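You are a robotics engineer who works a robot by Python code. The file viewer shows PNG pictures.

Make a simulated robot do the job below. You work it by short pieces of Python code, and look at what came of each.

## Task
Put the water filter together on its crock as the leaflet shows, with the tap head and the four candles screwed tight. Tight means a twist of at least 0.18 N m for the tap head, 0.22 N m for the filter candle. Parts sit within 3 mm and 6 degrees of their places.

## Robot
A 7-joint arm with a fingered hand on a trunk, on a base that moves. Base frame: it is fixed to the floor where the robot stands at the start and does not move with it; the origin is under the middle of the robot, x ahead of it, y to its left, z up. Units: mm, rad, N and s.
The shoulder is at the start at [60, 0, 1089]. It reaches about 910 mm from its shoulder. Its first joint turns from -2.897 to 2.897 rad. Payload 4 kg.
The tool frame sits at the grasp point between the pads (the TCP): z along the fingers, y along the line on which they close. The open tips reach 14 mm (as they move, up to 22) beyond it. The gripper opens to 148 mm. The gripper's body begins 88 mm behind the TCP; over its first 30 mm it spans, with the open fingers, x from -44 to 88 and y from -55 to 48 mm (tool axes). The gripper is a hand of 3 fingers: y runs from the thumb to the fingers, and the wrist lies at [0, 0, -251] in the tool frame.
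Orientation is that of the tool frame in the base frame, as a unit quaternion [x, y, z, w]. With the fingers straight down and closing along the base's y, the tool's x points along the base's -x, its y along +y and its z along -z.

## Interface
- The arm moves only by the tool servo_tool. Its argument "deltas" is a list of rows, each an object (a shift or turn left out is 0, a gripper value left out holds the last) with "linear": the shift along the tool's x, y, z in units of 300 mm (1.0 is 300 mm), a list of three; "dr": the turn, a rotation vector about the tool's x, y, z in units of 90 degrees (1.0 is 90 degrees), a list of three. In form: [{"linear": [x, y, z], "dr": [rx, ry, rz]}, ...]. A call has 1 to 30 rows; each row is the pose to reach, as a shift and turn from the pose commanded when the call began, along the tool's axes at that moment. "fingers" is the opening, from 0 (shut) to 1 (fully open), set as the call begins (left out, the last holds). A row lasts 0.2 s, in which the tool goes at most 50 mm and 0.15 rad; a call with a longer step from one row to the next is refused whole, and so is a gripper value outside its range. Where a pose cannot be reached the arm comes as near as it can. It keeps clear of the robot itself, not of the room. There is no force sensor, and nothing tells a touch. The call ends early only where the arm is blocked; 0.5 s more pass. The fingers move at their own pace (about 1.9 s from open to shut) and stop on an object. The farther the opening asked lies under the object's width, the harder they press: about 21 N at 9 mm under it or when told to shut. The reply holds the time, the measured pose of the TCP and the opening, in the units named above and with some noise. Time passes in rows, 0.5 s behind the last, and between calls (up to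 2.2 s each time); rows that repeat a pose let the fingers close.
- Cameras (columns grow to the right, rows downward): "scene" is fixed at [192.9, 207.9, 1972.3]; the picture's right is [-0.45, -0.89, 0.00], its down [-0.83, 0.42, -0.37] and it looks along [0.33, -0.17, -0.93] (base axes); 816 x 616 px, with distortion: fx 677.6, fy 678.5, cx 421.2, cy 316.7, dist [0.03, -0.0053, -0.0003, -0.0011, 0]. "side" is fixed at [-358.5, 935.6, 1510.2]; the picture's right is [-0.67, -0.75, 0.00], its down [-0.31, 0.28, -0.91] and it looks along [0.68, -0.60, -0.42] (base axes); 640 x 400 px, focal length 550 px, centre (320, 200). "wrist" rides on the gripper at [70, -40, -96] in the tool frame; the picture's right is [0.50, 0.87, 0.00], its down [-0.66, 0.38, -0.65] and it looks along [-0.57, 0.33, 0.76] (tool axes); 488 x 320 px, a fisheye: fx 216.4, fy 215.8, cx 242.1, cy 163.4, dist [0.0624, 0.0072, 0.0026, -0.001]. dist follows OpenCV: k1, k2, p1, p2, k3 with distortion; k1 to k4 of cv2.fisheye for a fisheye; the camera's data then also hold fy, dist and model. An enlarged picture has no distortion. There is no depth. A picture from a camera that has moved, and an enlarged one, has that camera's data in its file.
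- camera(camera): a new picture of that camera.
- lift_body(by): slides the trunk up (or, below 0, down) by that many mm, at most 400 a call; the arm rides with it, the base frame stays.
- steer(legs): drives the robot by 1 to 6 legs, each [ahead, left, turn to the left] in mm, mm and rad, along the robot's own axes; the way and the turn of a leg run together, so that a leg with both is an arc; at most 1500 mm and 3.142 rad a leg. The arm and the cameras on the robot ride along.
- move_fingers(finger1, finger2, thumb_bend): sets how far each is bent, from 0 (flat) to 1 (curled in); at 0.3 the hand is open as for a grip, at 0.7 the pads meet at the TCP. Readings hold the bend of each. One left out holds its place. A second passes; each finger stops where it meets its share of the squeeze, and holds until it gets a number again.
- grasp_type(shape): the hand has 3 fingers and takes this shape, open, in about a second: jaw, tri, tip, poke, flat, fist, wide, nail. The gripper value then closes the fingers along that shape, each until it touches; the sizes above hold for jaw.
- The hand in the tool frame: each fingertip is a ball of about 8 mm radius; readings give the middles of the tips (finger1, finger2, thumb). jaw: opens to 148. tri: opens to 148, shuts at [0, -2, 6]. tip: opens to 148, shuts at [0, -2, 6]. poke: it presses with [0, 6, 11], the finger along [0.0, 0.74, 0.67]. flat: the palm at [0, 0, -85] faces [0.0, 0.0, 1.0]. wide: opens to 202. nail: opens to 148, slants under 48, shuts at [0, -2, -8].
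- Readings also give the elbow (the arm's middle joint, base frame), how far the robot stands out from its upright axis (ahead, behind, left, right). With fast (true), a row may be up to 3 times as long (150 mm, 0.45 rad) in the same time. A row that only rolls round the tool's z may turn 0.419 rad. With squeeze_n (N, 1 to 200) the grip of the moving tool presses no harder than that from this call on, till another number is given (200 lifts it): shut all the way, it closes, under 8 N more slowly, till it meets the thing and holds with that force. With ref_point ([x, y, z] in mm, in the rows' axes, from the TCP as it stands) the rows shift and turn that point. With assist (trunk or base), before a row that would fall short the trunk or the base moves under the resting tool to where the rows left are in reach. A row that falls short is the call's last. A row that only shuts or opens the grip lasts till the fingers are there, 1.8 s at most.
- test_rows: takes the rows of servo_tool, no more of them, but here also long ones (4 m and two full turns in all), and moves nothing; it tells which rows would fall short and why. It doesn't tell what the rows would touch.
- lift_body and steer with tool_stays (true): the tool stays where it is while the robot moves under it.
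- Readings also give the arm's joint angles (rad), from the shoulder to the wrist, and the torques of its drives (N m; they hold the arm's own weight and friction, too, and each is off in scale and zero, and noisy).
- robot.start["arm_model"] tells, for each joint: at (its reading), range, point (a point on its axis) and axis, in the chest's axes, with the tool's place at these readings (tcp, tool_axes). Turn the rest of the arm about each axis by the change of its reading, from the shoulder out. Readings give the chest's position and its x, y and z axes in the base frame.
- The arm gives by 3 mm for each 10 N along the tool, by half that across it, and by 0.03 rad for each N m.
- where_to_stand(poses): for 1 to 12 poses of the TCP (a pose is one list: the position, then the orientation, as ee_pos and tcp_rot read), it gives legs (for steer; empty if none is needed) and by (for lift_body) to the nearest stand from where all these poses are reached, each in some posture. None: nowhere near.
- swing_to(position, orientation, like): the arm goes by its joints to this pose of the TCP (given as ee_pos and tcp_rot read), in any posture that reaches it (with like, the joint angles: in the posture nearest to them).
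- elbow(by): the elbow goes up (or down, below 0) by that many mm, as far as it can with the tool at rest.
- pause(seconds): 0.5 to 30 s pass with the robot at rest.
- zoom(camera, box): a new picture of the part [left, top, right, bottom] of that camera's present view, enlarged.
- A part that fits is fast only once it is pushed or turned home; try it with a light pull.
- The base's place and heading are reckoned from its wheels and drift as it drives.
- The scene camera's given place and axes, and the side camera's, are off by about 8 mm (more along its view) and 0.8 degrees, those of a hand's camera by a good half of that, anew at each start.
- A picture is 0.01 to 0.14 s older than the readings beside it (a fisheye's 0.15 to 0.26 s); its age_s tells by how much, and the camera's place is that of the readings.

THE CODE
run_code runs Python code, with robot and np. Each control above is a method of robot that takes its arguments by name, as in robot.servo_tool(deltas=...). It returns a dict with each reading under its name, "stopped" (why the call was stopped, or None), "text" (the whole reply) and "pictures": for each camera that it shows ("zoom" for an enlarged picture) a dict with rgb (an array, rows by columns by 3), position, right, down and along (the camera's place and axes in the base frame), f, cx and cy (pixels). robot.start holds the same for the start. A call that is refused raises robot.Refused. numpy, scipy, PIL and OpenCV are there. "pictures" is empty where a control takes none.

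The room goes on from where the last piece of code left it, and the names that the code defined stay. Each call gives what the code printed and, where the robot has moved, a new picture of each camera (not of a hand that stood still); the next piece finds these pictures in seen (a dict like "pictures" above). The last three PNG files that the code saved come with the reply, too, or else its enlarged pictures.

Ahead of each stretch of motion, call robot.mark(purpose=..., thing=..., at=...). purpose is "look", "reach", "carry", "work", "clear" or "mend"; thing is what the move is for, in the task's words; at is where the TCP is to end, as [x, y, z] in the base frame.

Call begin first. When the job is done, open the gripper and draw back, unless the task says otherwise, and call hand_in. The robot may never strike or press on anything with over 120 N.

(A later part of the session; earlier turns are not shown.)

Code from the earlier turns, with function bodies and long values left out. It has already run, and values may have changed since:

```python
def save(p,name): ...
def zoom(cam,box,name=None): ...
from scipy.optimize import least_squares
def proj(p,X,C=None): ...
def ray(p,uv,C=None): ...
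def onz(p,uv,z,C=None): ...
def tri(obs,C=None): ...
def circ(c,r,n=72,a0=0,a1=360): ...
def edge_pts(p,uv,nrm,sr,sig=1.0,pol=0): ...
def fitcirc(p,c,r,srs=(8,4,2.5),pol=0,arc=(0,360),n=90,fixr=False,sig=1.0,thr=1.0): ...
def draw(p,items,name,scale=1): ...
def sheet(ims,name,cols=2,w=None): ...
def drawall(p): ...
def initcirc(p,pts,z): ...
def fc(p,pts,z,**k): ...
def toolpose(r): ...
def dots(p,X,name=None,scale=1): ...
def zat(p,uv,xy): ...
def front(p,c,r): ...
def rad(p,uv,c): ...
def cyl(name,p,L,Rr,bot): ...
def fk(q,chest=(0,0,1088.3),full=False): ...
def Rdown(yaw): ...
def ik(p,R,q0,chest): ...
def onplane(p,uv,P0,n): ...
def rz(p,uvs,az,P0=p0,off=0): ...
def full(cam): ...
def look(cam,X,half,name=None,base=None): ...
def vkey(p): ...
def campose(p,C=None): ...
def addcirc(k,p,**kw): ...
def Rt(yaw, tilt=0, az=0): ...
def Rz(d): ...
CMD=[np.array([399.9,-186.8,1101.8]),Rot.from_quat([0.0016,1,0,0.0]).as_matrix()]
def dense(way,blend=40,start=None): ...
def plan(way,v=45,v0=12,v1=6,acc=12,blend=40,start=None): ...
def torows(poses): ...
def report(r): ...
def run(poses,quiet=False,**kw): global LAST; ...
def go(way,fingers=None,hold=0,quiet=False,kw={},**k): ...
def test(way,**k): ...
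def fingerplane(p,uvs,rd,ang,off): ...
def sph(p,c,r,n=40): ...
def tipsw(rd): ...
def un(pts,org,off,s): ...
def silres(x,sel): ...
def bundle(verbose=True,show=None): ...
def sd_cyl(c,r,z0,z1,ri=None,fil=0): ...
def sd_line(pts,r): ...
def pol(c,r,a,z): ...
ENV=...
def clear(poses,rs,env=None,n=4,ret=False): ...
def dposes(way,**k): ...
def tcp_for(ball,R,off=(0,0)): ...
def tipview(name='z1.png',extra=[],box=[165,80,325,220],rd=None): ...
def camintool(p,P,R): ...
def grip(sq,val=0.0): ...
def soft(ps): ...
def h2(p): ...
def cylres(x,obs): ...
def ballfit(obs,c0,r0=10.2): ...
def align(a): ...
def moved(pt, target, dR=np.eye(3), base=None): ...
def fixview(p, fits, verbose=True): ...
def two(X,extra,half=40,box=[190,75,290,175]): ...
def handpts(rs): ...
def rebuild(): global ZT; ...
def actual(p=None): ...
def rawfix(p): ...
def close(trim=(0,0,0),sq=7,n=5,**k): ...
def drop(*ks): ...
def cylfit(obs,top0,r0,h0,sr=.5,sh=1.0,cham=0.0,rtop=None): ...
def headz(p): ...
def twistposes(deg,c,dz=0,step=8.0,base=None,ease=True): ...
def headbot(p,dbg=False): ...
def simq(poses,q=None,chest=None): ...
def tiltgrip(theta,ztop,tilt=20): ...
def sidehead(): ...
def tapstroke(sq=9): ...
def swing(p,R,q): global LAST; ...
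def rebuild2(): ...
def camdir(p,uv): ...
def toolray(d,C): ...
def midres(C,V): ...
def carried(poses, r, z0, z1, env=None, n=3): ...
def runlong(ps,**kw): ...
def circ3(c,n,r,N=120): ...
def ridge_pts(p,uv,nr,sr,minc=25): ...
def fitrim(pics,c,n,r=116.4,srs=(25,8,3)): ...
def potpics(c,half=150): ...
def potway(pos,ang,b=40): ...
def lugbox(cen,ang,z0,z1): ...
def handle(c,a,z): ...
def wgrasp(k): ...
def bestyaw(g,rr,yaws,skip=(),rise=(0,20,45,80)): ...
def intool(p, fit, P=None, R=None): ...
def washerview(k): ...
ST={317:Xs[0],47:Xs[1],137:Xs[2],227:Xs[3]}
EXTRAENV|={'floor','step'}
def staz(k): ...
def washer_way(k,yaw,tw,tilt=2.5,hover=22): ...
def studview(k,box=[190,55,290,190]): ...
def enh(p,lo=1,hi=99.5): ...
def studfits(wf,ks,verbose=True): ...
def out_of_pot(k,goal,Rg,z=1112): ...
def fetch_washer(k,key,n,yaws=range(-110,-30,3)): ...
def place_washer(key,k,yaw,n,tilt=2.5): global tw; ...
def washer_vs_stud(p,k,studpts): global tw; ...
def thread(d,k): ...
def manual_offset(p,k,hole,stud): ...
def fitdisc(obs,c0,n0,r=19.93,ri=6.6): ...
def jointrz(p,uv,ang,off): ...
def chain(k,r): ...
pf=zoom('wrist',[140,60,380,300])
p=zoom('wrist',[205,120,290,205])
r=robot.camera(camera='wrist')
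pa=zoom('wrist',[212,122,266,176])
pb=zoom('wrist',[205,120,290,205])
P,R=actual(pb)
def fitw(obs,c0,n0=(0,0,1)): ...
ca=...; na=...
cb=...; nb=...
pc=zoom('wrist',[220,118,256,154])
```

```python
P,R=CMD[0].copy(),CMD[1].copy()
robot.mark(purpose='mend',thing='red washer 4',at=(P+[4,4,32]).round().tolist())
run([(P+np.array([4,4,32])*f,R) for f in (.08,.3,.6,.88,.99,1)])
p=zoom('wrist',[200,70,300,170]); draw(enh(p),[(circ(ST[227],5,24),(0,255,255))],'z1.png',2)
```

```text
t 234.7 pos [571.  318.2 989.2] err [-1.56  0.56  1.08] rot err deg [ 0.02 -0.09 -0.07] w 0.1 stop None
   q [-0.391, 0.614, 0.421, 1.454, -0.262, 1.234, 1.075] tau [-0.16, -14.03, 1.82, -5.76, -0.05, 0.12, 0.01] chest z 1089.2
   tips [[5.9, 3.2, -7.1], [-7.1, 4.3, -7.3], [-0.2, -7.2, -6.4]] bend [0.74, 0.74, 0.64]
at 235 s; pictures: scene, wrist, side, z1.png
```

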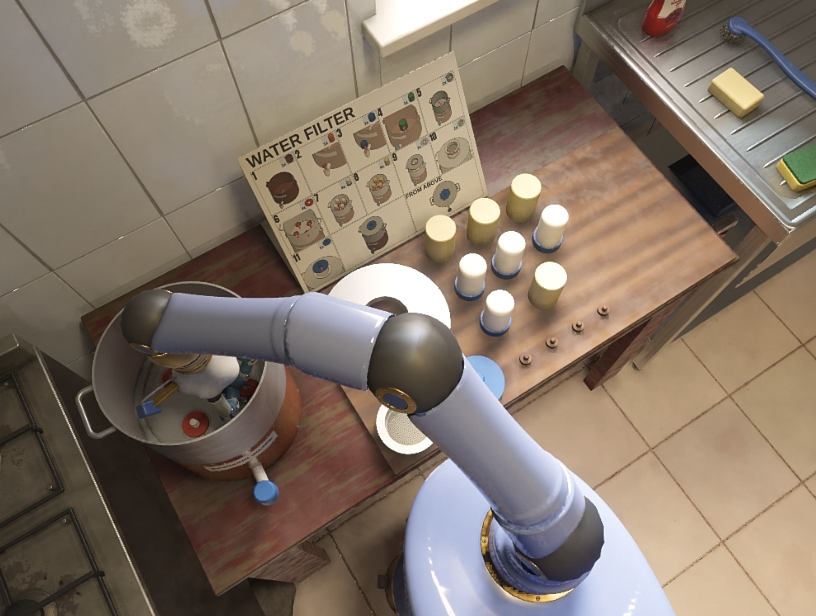

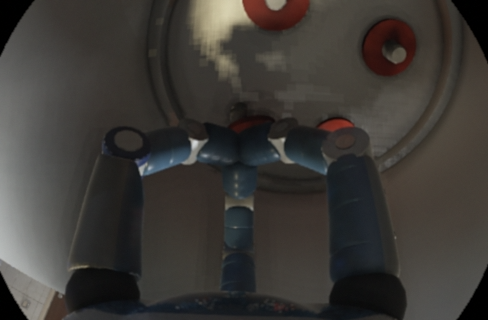

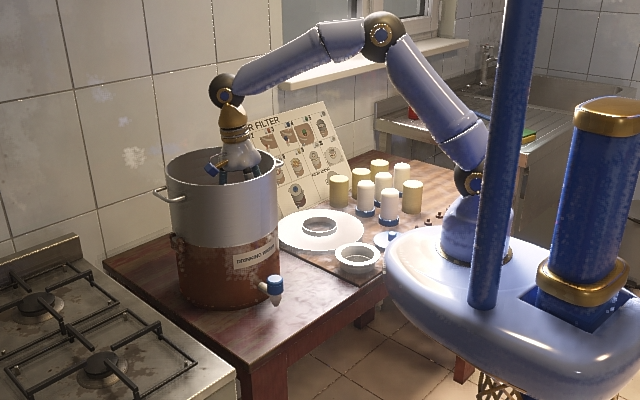

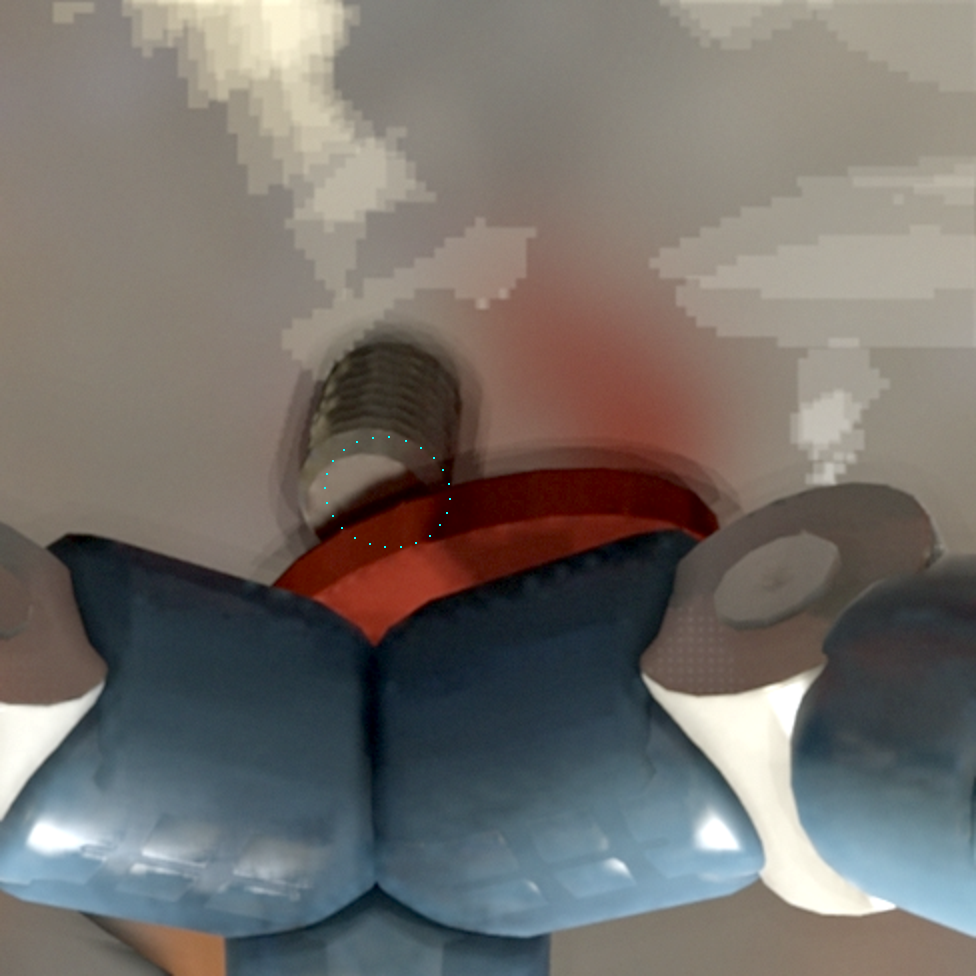

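```python
pd=p; P,R=actual(pd)
obsA=[(pa,[(632,424),(560,447),(450,497),(350,562),(280,620),(200,700),(165,770),(142,830),(976,800),(880,860),(785,902)],19.93,0),
 (pa,[(628,318),(560,345),(470,378),(380,420),(270,490),(150,625),(118,700),(113,745)],19.93,4),
 (pa,[(695,612),(620,635),(560,670),(520,705),(712,778),(770,745),(812,700)],6.6,0),
 (pb,[(585,697),(660,686),(730,655),(790,620),(835,575),(880,520),(900,468),(350,322),(400,302)],19.93,0),(pb,[(600,566),(650,535)],6.6,0)]
obsD=[(pd,[(315,598),(360,570),(440,540),(520,521),(590,514),(660,520),(700,540)],19.93,0),(pd,[(275,584),(320,543),(380,512),(450,487),(520,472),(590,467),(660,477),(700,497),(718,522)],19.93,4)]
c4,n4=fitw(obsA+obsD,[578,298,941],(.3,-.4,.87))
def lowpt(c,n):
    d=np.array([0,0,-1.])+n*n[2]; d/=np.linalg.norm(d); return c-4*n+19.93*d, c-19.93*d
print('low/high',lowpt(c4,n4))
draw(enh(pd),[circ3(c4,n4,19.93,80),(circ3(c4-4*n4,n4,19.93,80),(255,255,0)),circ3(c4,n4,6.6,30),(circ(ST[227],5,24),(0,255,255))],'z1.png',2)
draw(enh(pb),[circ3(c4,n4,19.93,80),(circ3(c4-4*n4,n4,19.93,80),(255,255,0)),circ3(c4,n4,6.6,30),(circ(ST[227],5,24),(0,255,255))],'z2.png',2)
zs_=look('scene',ST[227],45); draw(enh(zs_),[circ3(c4,n4,19.93,80)],'z3.png',1)
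```

```text
centre [580.   295.87 940.94] normal [ 0.25 -0.1   0.96] tilt 15.6 rms 3.16 in tool [-15.23  15.76  50.31] from stud [ 11.67 -16.67  -4.36]
low/high (array([596.85, 289.17, 931.75]), array([562.16, 302.96, 946.29]))
at 235 s; pictures: z1.png, z2.png, z3.png
```

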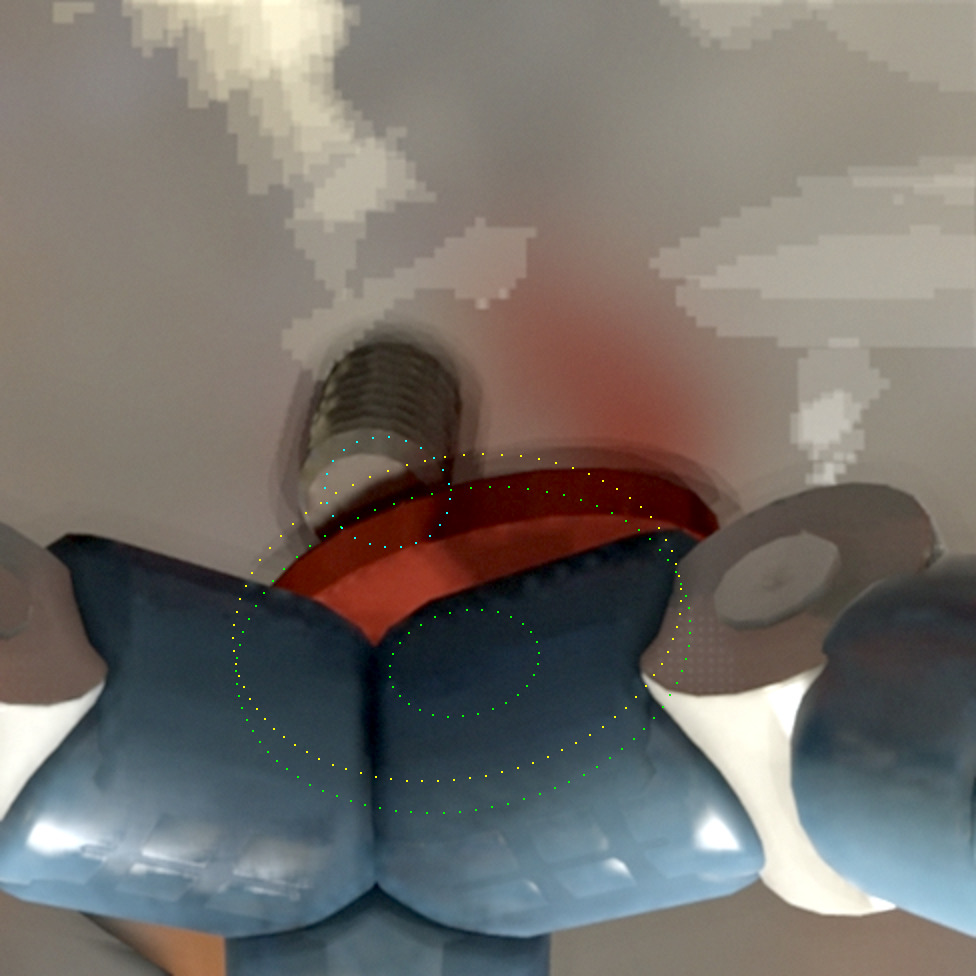

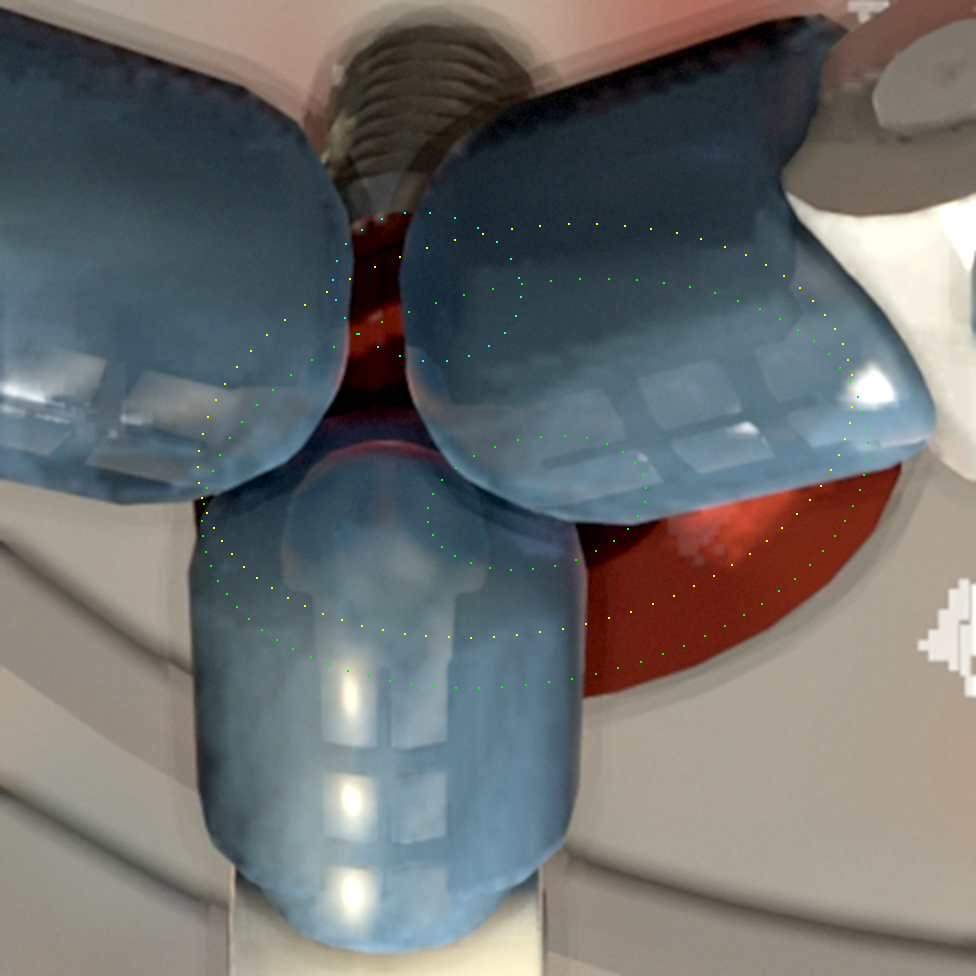

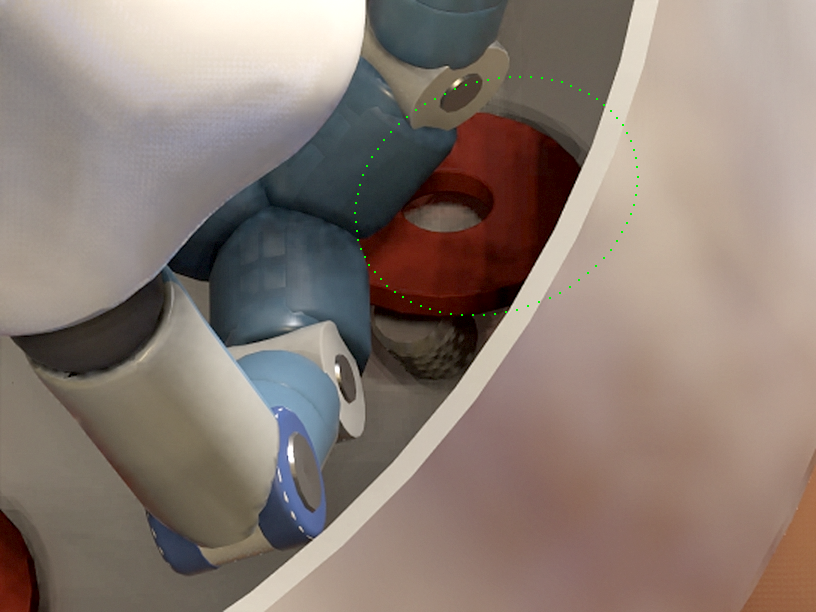

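```python
ps_=look('scene',ST[227]+[10,-8,0],28); draw(enh(ps_),[],'z1.png',1)
x2=lambda L:(np.array(L,float)+.5)*2-.5
obsS=[(zs_,x2([(470,113),(505,117),(545,135),(580,165),(520,285),(480,294),(440,294),(400,288),(370,277)]),19.93,0),(zs_,x2([(510,308),(470,315),(430,314),(390,308),(370,303)]),19.93,4),(zs_,x2([(402,212),(415,188),(440,173),(470,174),(490,188),(494,205),(480,224),(450,232),(420,228)]),6.6,0)]
c4,n4=fitw(obsS,[580,303,941],(.45,-.2,.87)); print('low/high',lowpt(c4,n4))
c4,n4=fitw(obsS+obsD,[580,303,941],(.45,-.2,.87)); print('low/high',lowpt(c4,n4))
draw(enh(pd),[circ3(c4,n4,19.93,80),(circ3(c4-4*n4,n4,19.93,80),(255,255,0)),circ3(c4,n4,6.6,30),(circ(ST[227],5,24),(0,255,255))],'z2.png',2)
draw(enh(ps_),[circ3(c4,n4,19.93,80),(circ3(c4-4*n4,n4,19.93,80),(255,255,0)),circ3(c4,n4,6.6,30),(circ(ST[227],5,24),(0,255,255))],'z1.png',1)
```

```text
centre [587.05 303.49 927.59] normal [ 0.4  -0.4   0.82] tilt 34.6 rms 0.32 in tool [-5.08 21.59 62.52] from stud [ 18.71  -9.05 -17.71]
low/high (array([597.12, 293.58, 912.98]), array([575.36, 315.  , 938.9 ]))
centre [581.02 301.93 943.53] normal [ 0.42 -0.41  0.81] tilt 35.5 rms 0.28 in tool [-9.35 15.26 47.21] from stud [ 12.68 -10.61  -1.77]
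low/high (array([590.97, 292.22, 928.71]), array([569.4 , 313.27, 955.09]))
at 235 s; pictures: z2.png, z1.png
```

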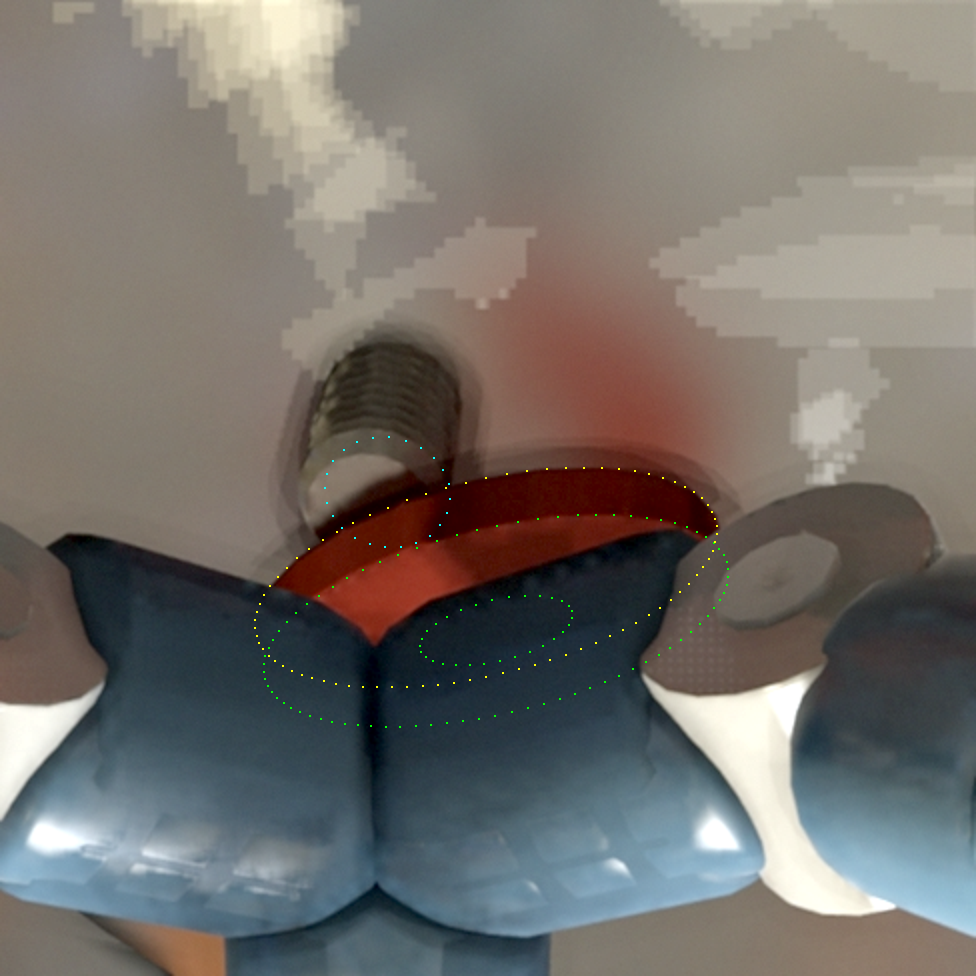

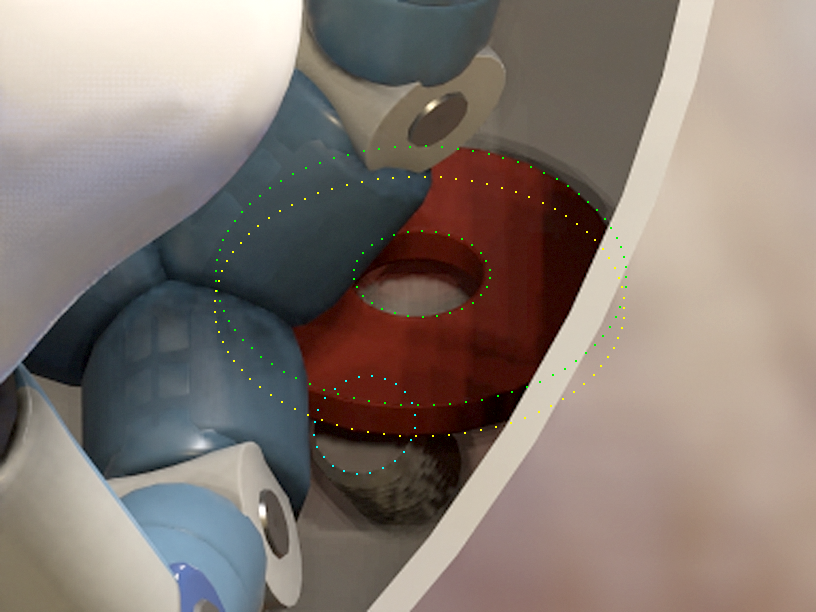

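```python
def sd_disc(c,n,r=20,t=4):
    def f(X):
        d=X-(c-n*t/2); h=d@n; rho=np.linalg.norm(d-h[...,None]*n,axis=-1); a=rho-r; b=np.abs(h)-t/2
        return np.minimum(np.maximum(a,b),0)+np.hypot(np.maximum(a,0),np.maximum(b,0))
    return f
for k in (47,137,317): ENV['wa%d'%k]=sd_cyl(ST[k],20,928,932); EXTRAENV.add('wa%d'%k)
E2=dict(ENV); E2['w4']=sd_disc(c4,n4)
best=[]
for yaw in (-95,-90,-85,-80):
  for tilt in (6,9,12):
    R0=Rt(yaw,tilt,62); th=chain(2,29)[3]
    ball=np.array([569.4,313.3,957.8])+pol((0,0),24,226,0)+pol((0,0),1.5,316,0)
    g=ball-R0@th
    o=clear([(g,R0),(g+[0,0,15],R0)],29,env=E2,ret=True)
    print(yaw,tilt,g,o[:3])
```

```text
-95 6 [585.46 291.78 952.51] [(-11.0, 'pot2', 'f1p', 0), (1.5, 'w4', 'f2d', 0), (6.8, 'forks', 'f1d', 0)]
-95 9 [585.32 291.52 951.89] [(-11.1, 'pot2', 'f1p', 0), (1.3, 'w4', 'f0d', 0), (7.3, 'forks', 'f1d', 0)]
-95 12 [585.17 291.23 951.29] [(-9.3, 'pot2', 'f1p', 0), (-0.3, 'w4', 'f0d', 0), (7.9, 'forks', 'f1d', 0)]
-90 6 [585.57 294.55 952.25] [(-7.9, 'pot2', 'f1p', 0), (1.5, 'w4', 'f2d', 0), (7.9, 'forks', 'f1d', 0)]
-90 9 [585.43 294.28 951.5 ] [(-6.3, 'pot2', 'f1p', 0), (0.5, 'w4', 'f0d', 0), (8.3, 'forks', 'f1d', 0)]
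-90 12 [585.26 293.97 950.76] [(-4.6, 'pot2', 'f1p', 0), (-0.9, 'w4', 'f0d', 0), (8.7, 'forks', 'f1d', 0)]
-85 6 [585.44 297.33 952.  ] [(-2.8, 'pot2', 'f1p', 0), (1.5, 'w4', 'f2d', 0), (9.7, 'forks', 'f1d', 0)]
-85 9 [585.29 297.04 951.12] [(-1.2, 'pot2', 'f1p', 0), (0.9, 'w4', 'f0d', 0), (10.0, 'forks', 'f1d', 0)]
-85 12 [585.12 296.71 950.26] [(-0.3, 'w4', 'f0d', 0), (0.3, 'pot2', 'f1p', 0), (8.7, 'floor', 'f0d', 0)]
-80 6 [585.07 300.09 951.76] [(0.4, 'pot2', 'f2p', 0), (1.5, 'w4', 'f2d', 0), (11.4, 'st227', 'f2d', 0)]
-80 9 [584.91 299.78 950.77] [(1.5, 'w4', 'f2d', 0), (2.2, 'pot2', 'f2p', 0), (11.0, 'floor', 'f0d', 0)]
-80 12 [584.73 299.44 949.79] [(1.2, 'w4', 'f0d', 0), (4.1, 'pot2', 'f2p', 0), (8.3, 'floor', 'f0d', 0)]
at 235 s; pictures: none, as the robot has not moved
```

```python
rr=30; th=chain(2,rr)[3]; S=ST[227]
def cage(a,dist,thaz,tilt,zlow):
    R0=Rt(thaz-270,tilt,62); b=pol(S,dist,a,0); g=b-R0@th
    tz=min((R0@chain(k,rr)[3])[2] for k in range(3)); g[2]=zlow+10.3-tz
    return g,R0
st0=cage(220,22.5,190,8.5,933); hi0=(st0[0]+[1,2,24],st0[1])
w1=[(hi0[0],hi0[1],10),(st0[0],st0[1],3)]+[(*cage(a,19,t,ti,z),3) for a,t,ti,z in ((240,197,7.5,932),(262,208,6,931.3),(285,220,4.5,930.8))]+[cage(305,19,228,3,930.5)]
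for w in w1:
    print(w[0].round(1),clear([(w[0],w[1])],rr,env=E2,ret=True)[:4],[ (w[0]+w[1]@chain(k,rr)[3]).round(0).tolist() for k in range(3)])
clear(dposes(w1),rr,n=5)
clear(dposes([w1[0],w1[1][:2]]),rr,env=E2,n=5)
```

```text
[584.2 305.1 968.2] [(4.0, 'pot2', 'f2p', 0), (14.7, 'w4', 'f2d', 0), (23.3, 'st227', 'f2d', 0), (27.2, 'hb', 'f1p', 0)] [[596.0, 336.0, 967.0], [606.0, 280.0, 974.0], [552.0, 300.0, 975.0]]
[583.2 303.1 944.2] [(0.5, 'w4', 'f2d', 0), (2.1, 'pot2', 'f2p', 0), (4.5, 'floor', 'f0d', 0), (8.1, 'st227', 'f2d', 0)] [[595.0, 334.0, 943.0], [605.0, 278.0, 950.0], [551.0, 298.0, 951.0]]
[590.1 305.1 942.5] [(-6.7, 'w4', 'f2d', 0), (3.5, 'floor', 'f0d', 0), (4.3, 'st227', 'f2d', 0), (5.0, 'pot2', 'f2p', 0)] [[598.0, 337.0, 942.0], [614.0, 283.0, 948.0], [559.0, 296.0, 950.0]]
[594.6 308.7 940.7] [(-10.1, 'w4', 'f2d', 0), (2.8, 'floor', 'f0d', 0), (3.9, 'st227', 'f2d', 0), (5.3, 'pot2', 'f2p', 0)] [[596.0, 342.0, 942.0], [623.0, 292.0, 945.0], [566.0, 294.0, 948.0]]
[598.3 315.  939.2] [(-8.7, 'w4', 'f2d', 0), (1.2, 'wa317', 'f1d', 0), (2.3, 'floor', 'f0d', 0), (3.1, 'st317', 'f1d', 0)] [[593.0, 348.0, 941.0], [629.0, 304.0, 943.0], [573.0, 294.0, 946.0]]
[601.2 321.3 938. ] [(-8.9, 'w4', 'f2d', 0), (-8.3, 'st317', 'f1d', 0), (-0.8, 'wa317', 'f1d', 0), (2.0, 'floor', 'f0d', 0)] [[591.0, 353.0, 941.0], [634.0, 315.0, 942.0], [579.0, 297.0, 944.0]]
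[(-8.3, 'st317', 'f1d', 60), (-0.8, 'wa317', 'f1d', 60), (2.0, 'floor', 'f0d', 60), (2.2, 'pot2', 'f2p', 25), (3.4, 'st227', 'f2d', 56)]
[(0.5, 'w4', 'f2d', 60), (2.1, 'pot2', 'f2p', 60), (4.5, 'floor', 'f0d', 60), (8.1, 'st227', 'f2d', 60), (9.9, 'forks', 'f1d', 60)]
at 235 s; pictures: none, as the robot has not moved
```

```python
w1=[(hi0[0],hi0[1],10),(st0[0],st0[1],3)]+[(*cage(a,19,t,ti,z),3) for a,t,ti,z in ((240,197,7.5,932.5),(258,205,5,932))]+[cage(276,19,211,2,931.5)]
clear(dposes(w1),rr,n=5); print(w1[-1][0])
ps=plan(w1[:2][:1]+[w1[1][:2]],v=20,v0=8,v1=3,acc=6)
sv=[CMD[0].copy(),CMD[1].copy()]; CMD[0],CMD[1]=w1[1][0].copy(),w1[1][1].copy()
ps2=soft(plan(w1[2:],v=12,v0=5,v1=2,acc=5)); CMD[0],CMD[1]=sv
print(len(ps),len(ps2)); print(np.array([p[0] for p in ps+ps2]).round(1)); Q=simq(ps+ps2)
```

```text
[(2.2, 'pot2', 'f2p', 33), (3.0, 'floor', 'f0d', 60), (3.5, 'st227', 'f2d', 56), (5.3, 'wa317', 'f1d', 60), (10.3, 'forks', 'f1d', 33)]
[598.53 310.5  938.81]
10 14
[[573.5 316.6 986.5]
 [575.  315.  983.9]
 [576.7 313.1 981. ]
 [578.5 311.2 978. ]
 [580.2 309.4 975. ]
 [582.  307.5 972. ]
 [583.5 305.8 969.2]
 [583.8 304.3 958.2]
 [583.4 303.5 949.2]
 [583.2 303.1 944.2]
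 [584.4 303.4 944. ]
 [586.2 304.  943.7]
 [588.1 304.5 943.3]
 [589.9 305.1 943. ]
 [591.  305.6 942.5]
 [591.9 306.2 942.1]
 [592.8 306.8 941.6]
 [593.8 307.3 941.1]
 [595.  308.1 940.5]
 [596.3 309.  939.9]
 [597.4 309.7 939.4]
 [598.1 310.2 939. ]
 [598.3 310.4 938.9]
 [598.5 310.5 938.8]]
q min [-0.38  0.63  0.42  1.43 -0.42  1.08  0.38] 
q max [-0.25  0.72  0.56  1.51 -0.27  1.25  1.04  0.  ] 
max step [0.01 0.01 0.01 0.02 0.02 0.02 0.05]
at 235 s; pictures: none, as the robot has not moved
```

```python
robot.mark(purpose='mend',thing='red washer 4',at=w1[-1][0].round().tolist())
run(ps+ps2,fingers=44/148,squeeze_n=9)
p=zoom('wrist',[180,80,300,200]); draw(enh(p),[(circ(ST[227],5,24),(0,255,255))],'z1.png',2)
```

```text
t 239.8 pos [597.5 309.7 938.9] err [-1.03 -0.8   0.09] rot err deg [ 0.06 -0.23  0.18] w 42.3 stop None
   q [-0.26, 0.7, 0.548, 1.522, -0.41, 1.066, 0.368] tau [0.41, -15.15, 2.83, -5.01, 0.06, -0.02, -0.04] chest z 1089.2
   tips [[24.7, 15.5, -7.8], [-24.9, 15.4, -8.1], [0.1, -30.0, -7.5]] bend [0.62, 0.63, 0.51]
at 240 s; pictures: scene, wrist, side, z1.png
```

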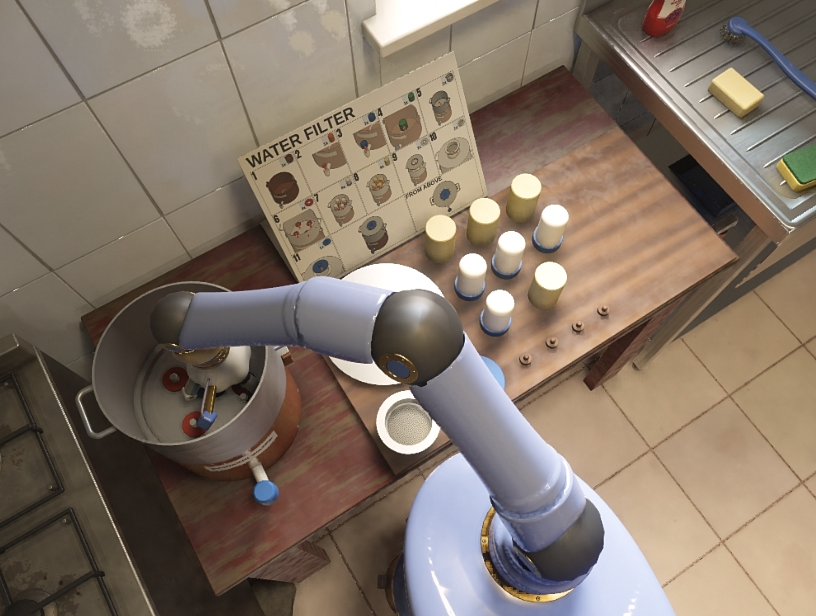

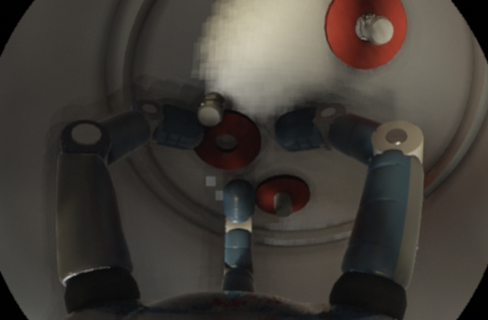

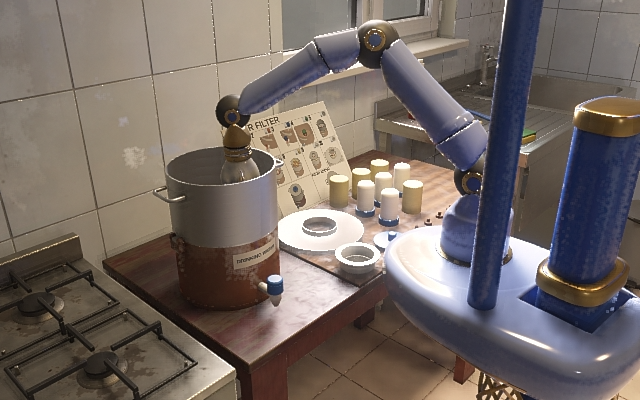

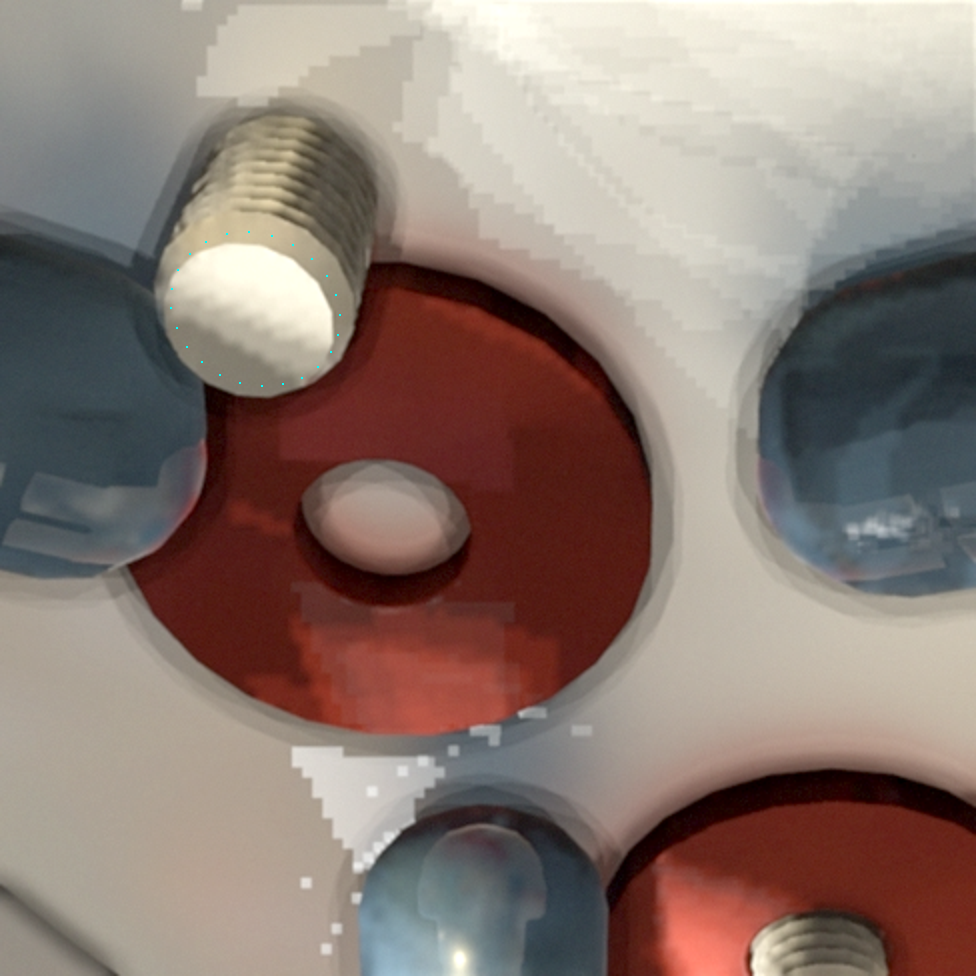

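```python
P,R=actual(p)
c4,n4=fitw([(p,[(135,575),(200,662),(265,707),(340,730),(420,736),(490,724),(590,670),(635,603),(652,545),(640,450),(600,385),(530,325),(450,292),(385,282)],19.93,0),(p,[(296,530),(320,478),(380,459),(440,478),(470,535),(440,592),(385,607),(325,585)],6.6,0)],[592,305,932])
sc_,sr_=initcirc(p,h2([(163,305),(185,258),(240,243),(300,262),(335,325),(315,378),(262,397),(195,370)]),945.3); print('stud seen',sc_,sr_,'TCP',P,'CMD',CMD[0])
hc,hr=initcirc(p,h2([(135,575),(200,662),(265,707),(340,730),(420,736),(490,724),(590,670),(635,603),(652,545),(640,450),(600,385),(530,325),(450,292),(385,282)]),932.0); print(hc,hr)
E2['w4']=sd_cyl(hc,20,928,932); E2['st227']=sd_cyl(sc_,6,928,945.3)
for thaz in (205,211,215,220,225):
  for tilt in (0,1.5):
    R0=Rt(thaz-270,tilt,62); g=np.r_[hc[:2],934.5]
    print(thaz,tilt,[x for x in clear([(g,R0)],29.5,env=E2,ret=True) if x[1]!='floor'][:4],[x for x in clear([(g,R0)],24.5,env=E2,ret=True) if x[1]=='st227'])
```

```text
centre [592.47 305.38 932.81] normal [-0.03  0.02  1.  ] tilt 1.9 rms 0.14 in tool [-1.81 -7.76  6.15] from stud [ 24.13  -7.15 -12.49]
stud seen [568.71 311.86 945.3 ] 5.102151985104055 TCP [598.25 311.13 938.71] CMD [598.53 310.5  938.81]
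[592.87 304.95 932.  ] 20.404280964239707
205 0 [(-1.7, 'pot2', 'f2p', 0), (3.4, 'step', 'f2d', 0), (3.8, 'w4', 'f1d', 0), (5.0, 'st227', 'f2d', 0)] [(2.3, 'st227', 'f2d', 0)]
205 1.5 [(-0.6, 'pot2', 'f2p', 0), (3.5, 'w4', 'f0d', 0), (4.2, 'step', 'f2d', 0), (4.9, 'st227', 'f2d', 0)] [(2.2, 'st227', 'f2d', 0)]
211 0 [(-4.0, 'pot2', 'f2p', 0), (1.7, 'step', 'f2d', 0), (3.8, 'w4', 'f0d', 0), (4.1, 'hb', 'box', 0)] [(4.8, 'st227', 'f2d', 0)]
211 1.5 [(-2.9, 'pot2', 'f2p', 0), (2.7, 'step', 'f2d', 0), (3.5, 'w4', 'f0d', 0), (4.7, 'hb', 'box', 0)] [(4.7, 'st227', 'f2d', 0)]
215 0 [(-5.4, 'pot2', 'f2p', 0), (0.8, 'step', 'f2d', 0), (1.5, 'hb', 'box', 0), (3.8, 'w4', 'f1d', 0)] [(6.4, 'st227', 'f2d', 0)]
215 1.5 [(-4.3, 'pot2', 'f2p', 0), (1.8, 'step', 'f2d', 0), (2.8, 'hb', 'box', 0), (3.5, 'w4', 'f0d', 0)] [(6.4, 'st227', 'f2d', 0)]
220 0 [(-6.9, 'pot2', 'f2p', 0), (-0.2, 'step', 'f2d', 0), (2.6, 'hb', 'box', 0), (3.8, 'w4', 'f1d', 0)] [(8.5, 'st227', 'f2d', 0)]
220 1.5 [(-5.8, 'pot2', 'f2p', 0), (0.9, 'step', 'f2d', 0), (3.6, 'w4', 'f0d', 0), (4.3, 'hb', 'box', 0)] [(8.4, 'st227', 'f2d', 0)]
225 0 [(-8.2, 'pot2', 'f2p', 0), (-0.9, 'step', 'f2d', 0), (2.6, 'wa317', 'f1d', 0), (3.8, 'w4', 'f0d', 0)] [(9.7, 'st227', 'f0d', 0)]
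225 1.5 [(-7.2, 'pot2', 'f2p', 0), (0.3, 'step', 'f2d', 0), (2.4, 'wa317', 'f1d', 0), (3.6, 'w4', 'f0d', 0)] [(9.8, 'st227', 'f0d', 0)]
at 240 s; pictures: none, as the robot has not moved
```

```python
R0=Rt(210-270,1.2,50); g=np.array([595.1,307.6,933.0]); P=CMD[0].copy()
print([x for x in clear([(g+[-.3,.6,1.5],R0)],29.5,env=E2,ret=True) if x[1]!='floor'][:4])
robot.mark(purpose='mend',thing='red washer 4',at=g.round().tolist())
run([(np.r_[P[:2]*.5+g[:2]*.5,P[2]],R0),(np.r_[g[:2],P[2]-1],R0),(np.r_[g[:2],935.5],R0),(np.r_[g[:2],933.6],R0),(g,R0)])
run([(g+[-.3,-.3,0],R0),(g+[-.6,-.6,0],R0)]+[(g+[-.8,-.8,0],R0)]*3,fingers=0.0,squeeze_n=5)
p=zoom('wrist',[180,80,300,200]); draw(enh(p),[],'z1.png',2)
```

```text
[(1.0, 'pot2', 'f2p', 0), (1.3, 'w4', 'f2d', 0), (3.6, 'st227', 'f2d', 0), (5.8, 'step', 'f2d', 0)]
t 241.2 pos [595.9 307.1 934. ] err [ 0.8 -0.5  1. ] rot err deg [-0.04  0.32  0.25] w 42.8 stop None
   q [-0.248, 0.693, 0.548, 1.552, -0.4, 1.037, 0.379] tau [0.28, -14.56, 2.57, -4.91, 0.03, 0.02, -0.02] chest z 1089.3
   tips [[25.2, 14.6, -8.9], [-24.9, 15.4, -8.1], [0.1, -30.0, -7.5]] bend [0.63, 0.63, 0.51]
t 243.2 pos [593.4 306.6 934.5] err [-0.9 -0.2  1.5] rot err deg [-0.04  0.32  0.25] w 33.8 stop None
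   q [-0.248, 0.689, 0.548, 1.559, -0.4, 1.033, 0.379] tau [0.17, -14.02, 2.3, -4.73, 0.0, 0.24, -0.01] chest z 1089.2
   tips [[21.8, 12.2, -9.2], [-20.8, 11.8, -9.6], [-0.1, -25.0, -8.1]] bend [0.67, 0.66, 0.54]
at 243 s; pictures: scene, wrist, side, z1.png
```

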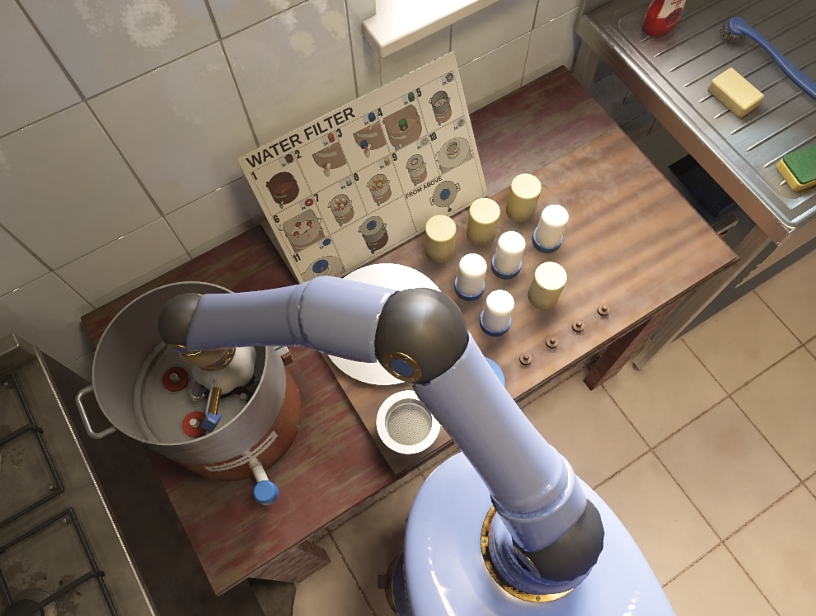

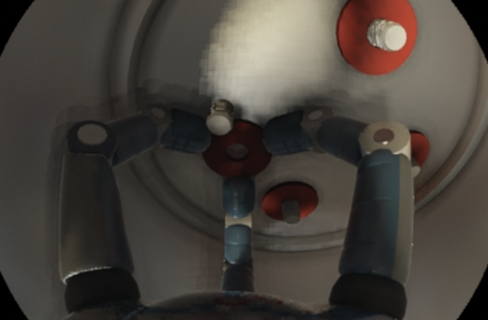

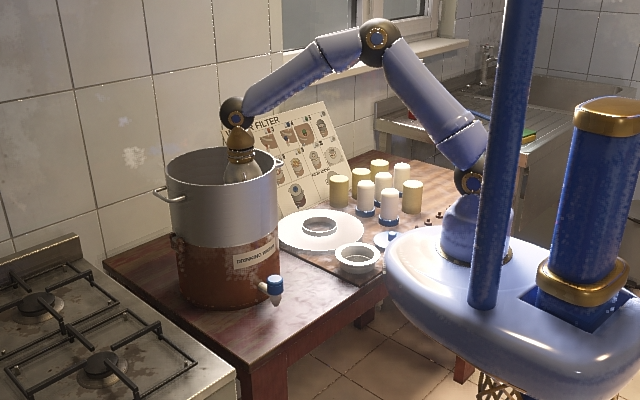

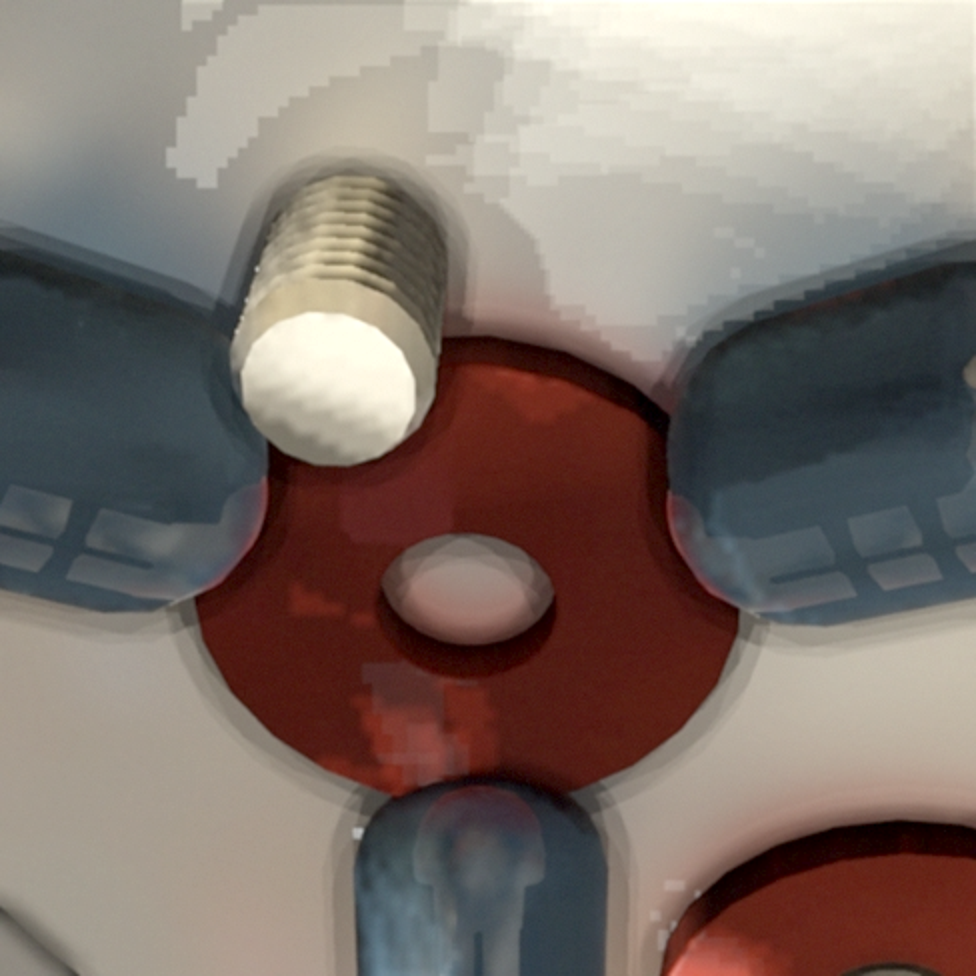

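```python
P,R=actual(p)
c4,n4=fitw([(p,[(197,600),(205,635),(255,710),(315,765),(390,797),(580,790),(650,748),(712,690),(738,630),(668,440),(600,392),(530,368),(450,360)],19.93,0),(p,[(379,600),(400,555),(465,533),(530,553),(557,605),(530,660),(468,677),(410,657)],6.6,0)],[592,305,932])
tw=R.T@(c4-P); print(tw)
Rk=Rt(-101.5,5.5,47.3); hov=ST[227]+[0,0,4.5+4]-Rk@tw; P,R=CMD[0].copy(),CMD[1].copy()
lift=[(P+[.3,0,2],R),(P+[.8,0,8],R),(P+[1,.3,16],R),(P+[.5,1.2,23],R)]
sv=[CMD[0].copy(),CMD[1].copy()]; CMD[0],CMD[1]=lift[-1][0].copy(),R.copy()
way=[((lift[-1][0]*.55+hov*.45)+[1,4,2.5],Rt(-84,4,50),12),(hov,Rk)]
o=clear(dposes(way),25,ret=True); print(o[:4]); ps2=soft(plan(way,v=25,v0=12,v1=1.5,acc=9)); CMD[0],CMD[1]=sv
assert o[0][0]>1
robot.mark(purpose='carry',thing='red washer 4',at=hov.round().tolist())
run(lift+ps2)
p=zoom('wrist',[212,122,266,176]); P,R=actual(p); w=P+R@tw
draw(enh(p),[circ(ST[227],5,24),(circ3(w,-R[:,2],6.55,40),(0,255,255))],'z1.png',2); print('washer - stud',w-ST[227])
```

```text
centre [593.24 305.38 932.34] normal [-0.02  0.02  1.  ] tilt 1.8 rms 0.16 in tool [-1.7  -0.59  1.79] from stud [ 24.91  -7.16 -12.96]
[-1.7  -0.59  1.79]
[(2.3, 'pot2', 'f2p', 0), (6.4, 'hb', 'box', 0), (7.6, 'st227', 'f2d', 18), (17.9, 'floor', 'f0d', 60)]
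t 246.8 pos [570.  314.8 955.1] err [ 0.64  0.6  -0.31] rot err deg [-0.15 -0.05  0.04] w 33.5 stop None
   q [-0.386, 0.637, 0.412, 1.527, -0.278, 1.133, 1.063] tau [-0.09, -14.29, 1.68, -5.39, 0.0, 0.19, 0.04] chest z 1089.5
   tips [[20.1, 12.1, -8.7], [-21.5, 11.7, -7.6], [-0.3, -25.0, -9.0]] bend [0.67, 0.66, 0.54]
washer - stud [-0.69  1.66  8.26]
at 247 s; pictures: scene, wrist, side, z1.png
```

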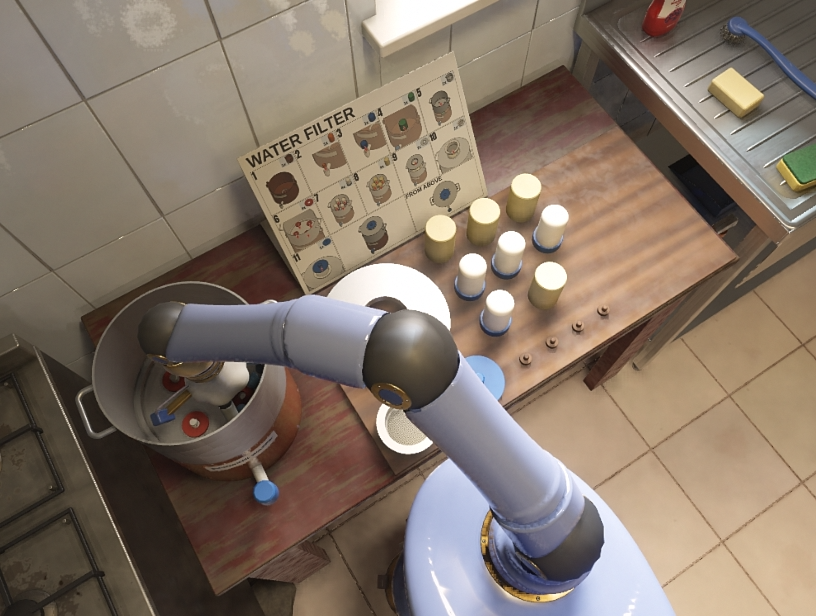

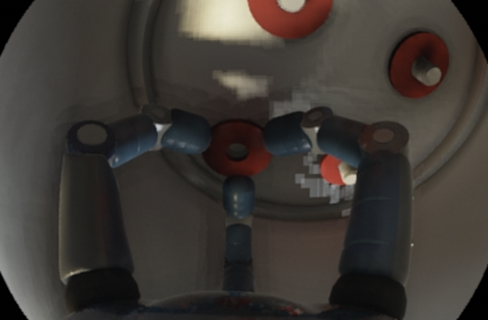

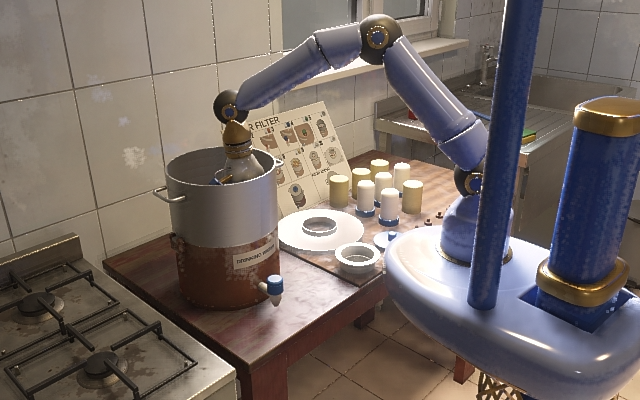

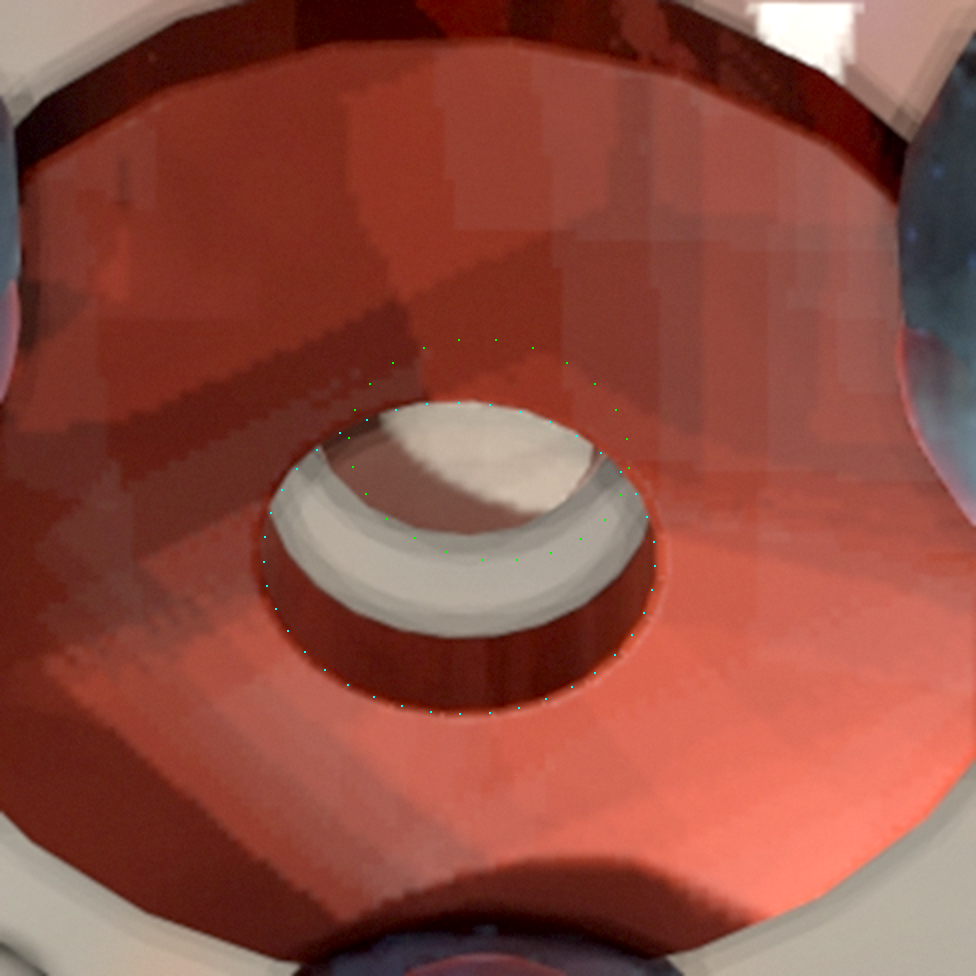

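```python
d=manual_offset(p,227,[(258,555),(270,508),(340,433),(462,401),(580,437),(645,505),(662,560),(600,670),(465,714),(325,672)],[(322,445),(345,483),(385,515),(430,531),(470,534),(520,527),(565,503),(595,465)])
assert np.hypot(*d[:2])<2
P,R=CMD[0].copy(),CMD[1].copy(); l=np.array([d[0],d[1],0]); dz=938.0-P[2]
rows=[(P+l*.8+[0,0,-1.2],R)]+[(P+l+[0,0,z],R) for z in (-3,-5.5,-8,-11,-14,dz+1.2,dz+.3,dz)]
run(rows); p=zoom('wrist',[195,100,280,185]); draw(enh(p),[],'z1.png',1)
```

```text
hole r 6.78 stud seen at [-1.45  0.71] res [-0.19 -0.05  0.08  0.09  0.02  0.01 -0.06 -0.13] move [-0.51 -0.65 -4.28]
t 249.1 pos [568.2 313.5 937.2] err [-0.64 -0.05 -0.8 ] rot err deg [-0.14 -0.05  0.13] w 33.5 stop None
   q [-0.389, 0.658, 0.403, 1.55, -0.286, 1.091, 1.068] tau [-0.39, -14.25, 1.79, -5.52, -0.02, 0.17, 0.03] chest z 1089.5
   tips [[20.1, 12.1, -8.7], [-21.5, 11.7, -7.6], [-0.3, -25.0, -9.0]] bend [0.67, 0.66, 0.54]
at 249 s; pictures: scene, wrist, side, z1.png
```

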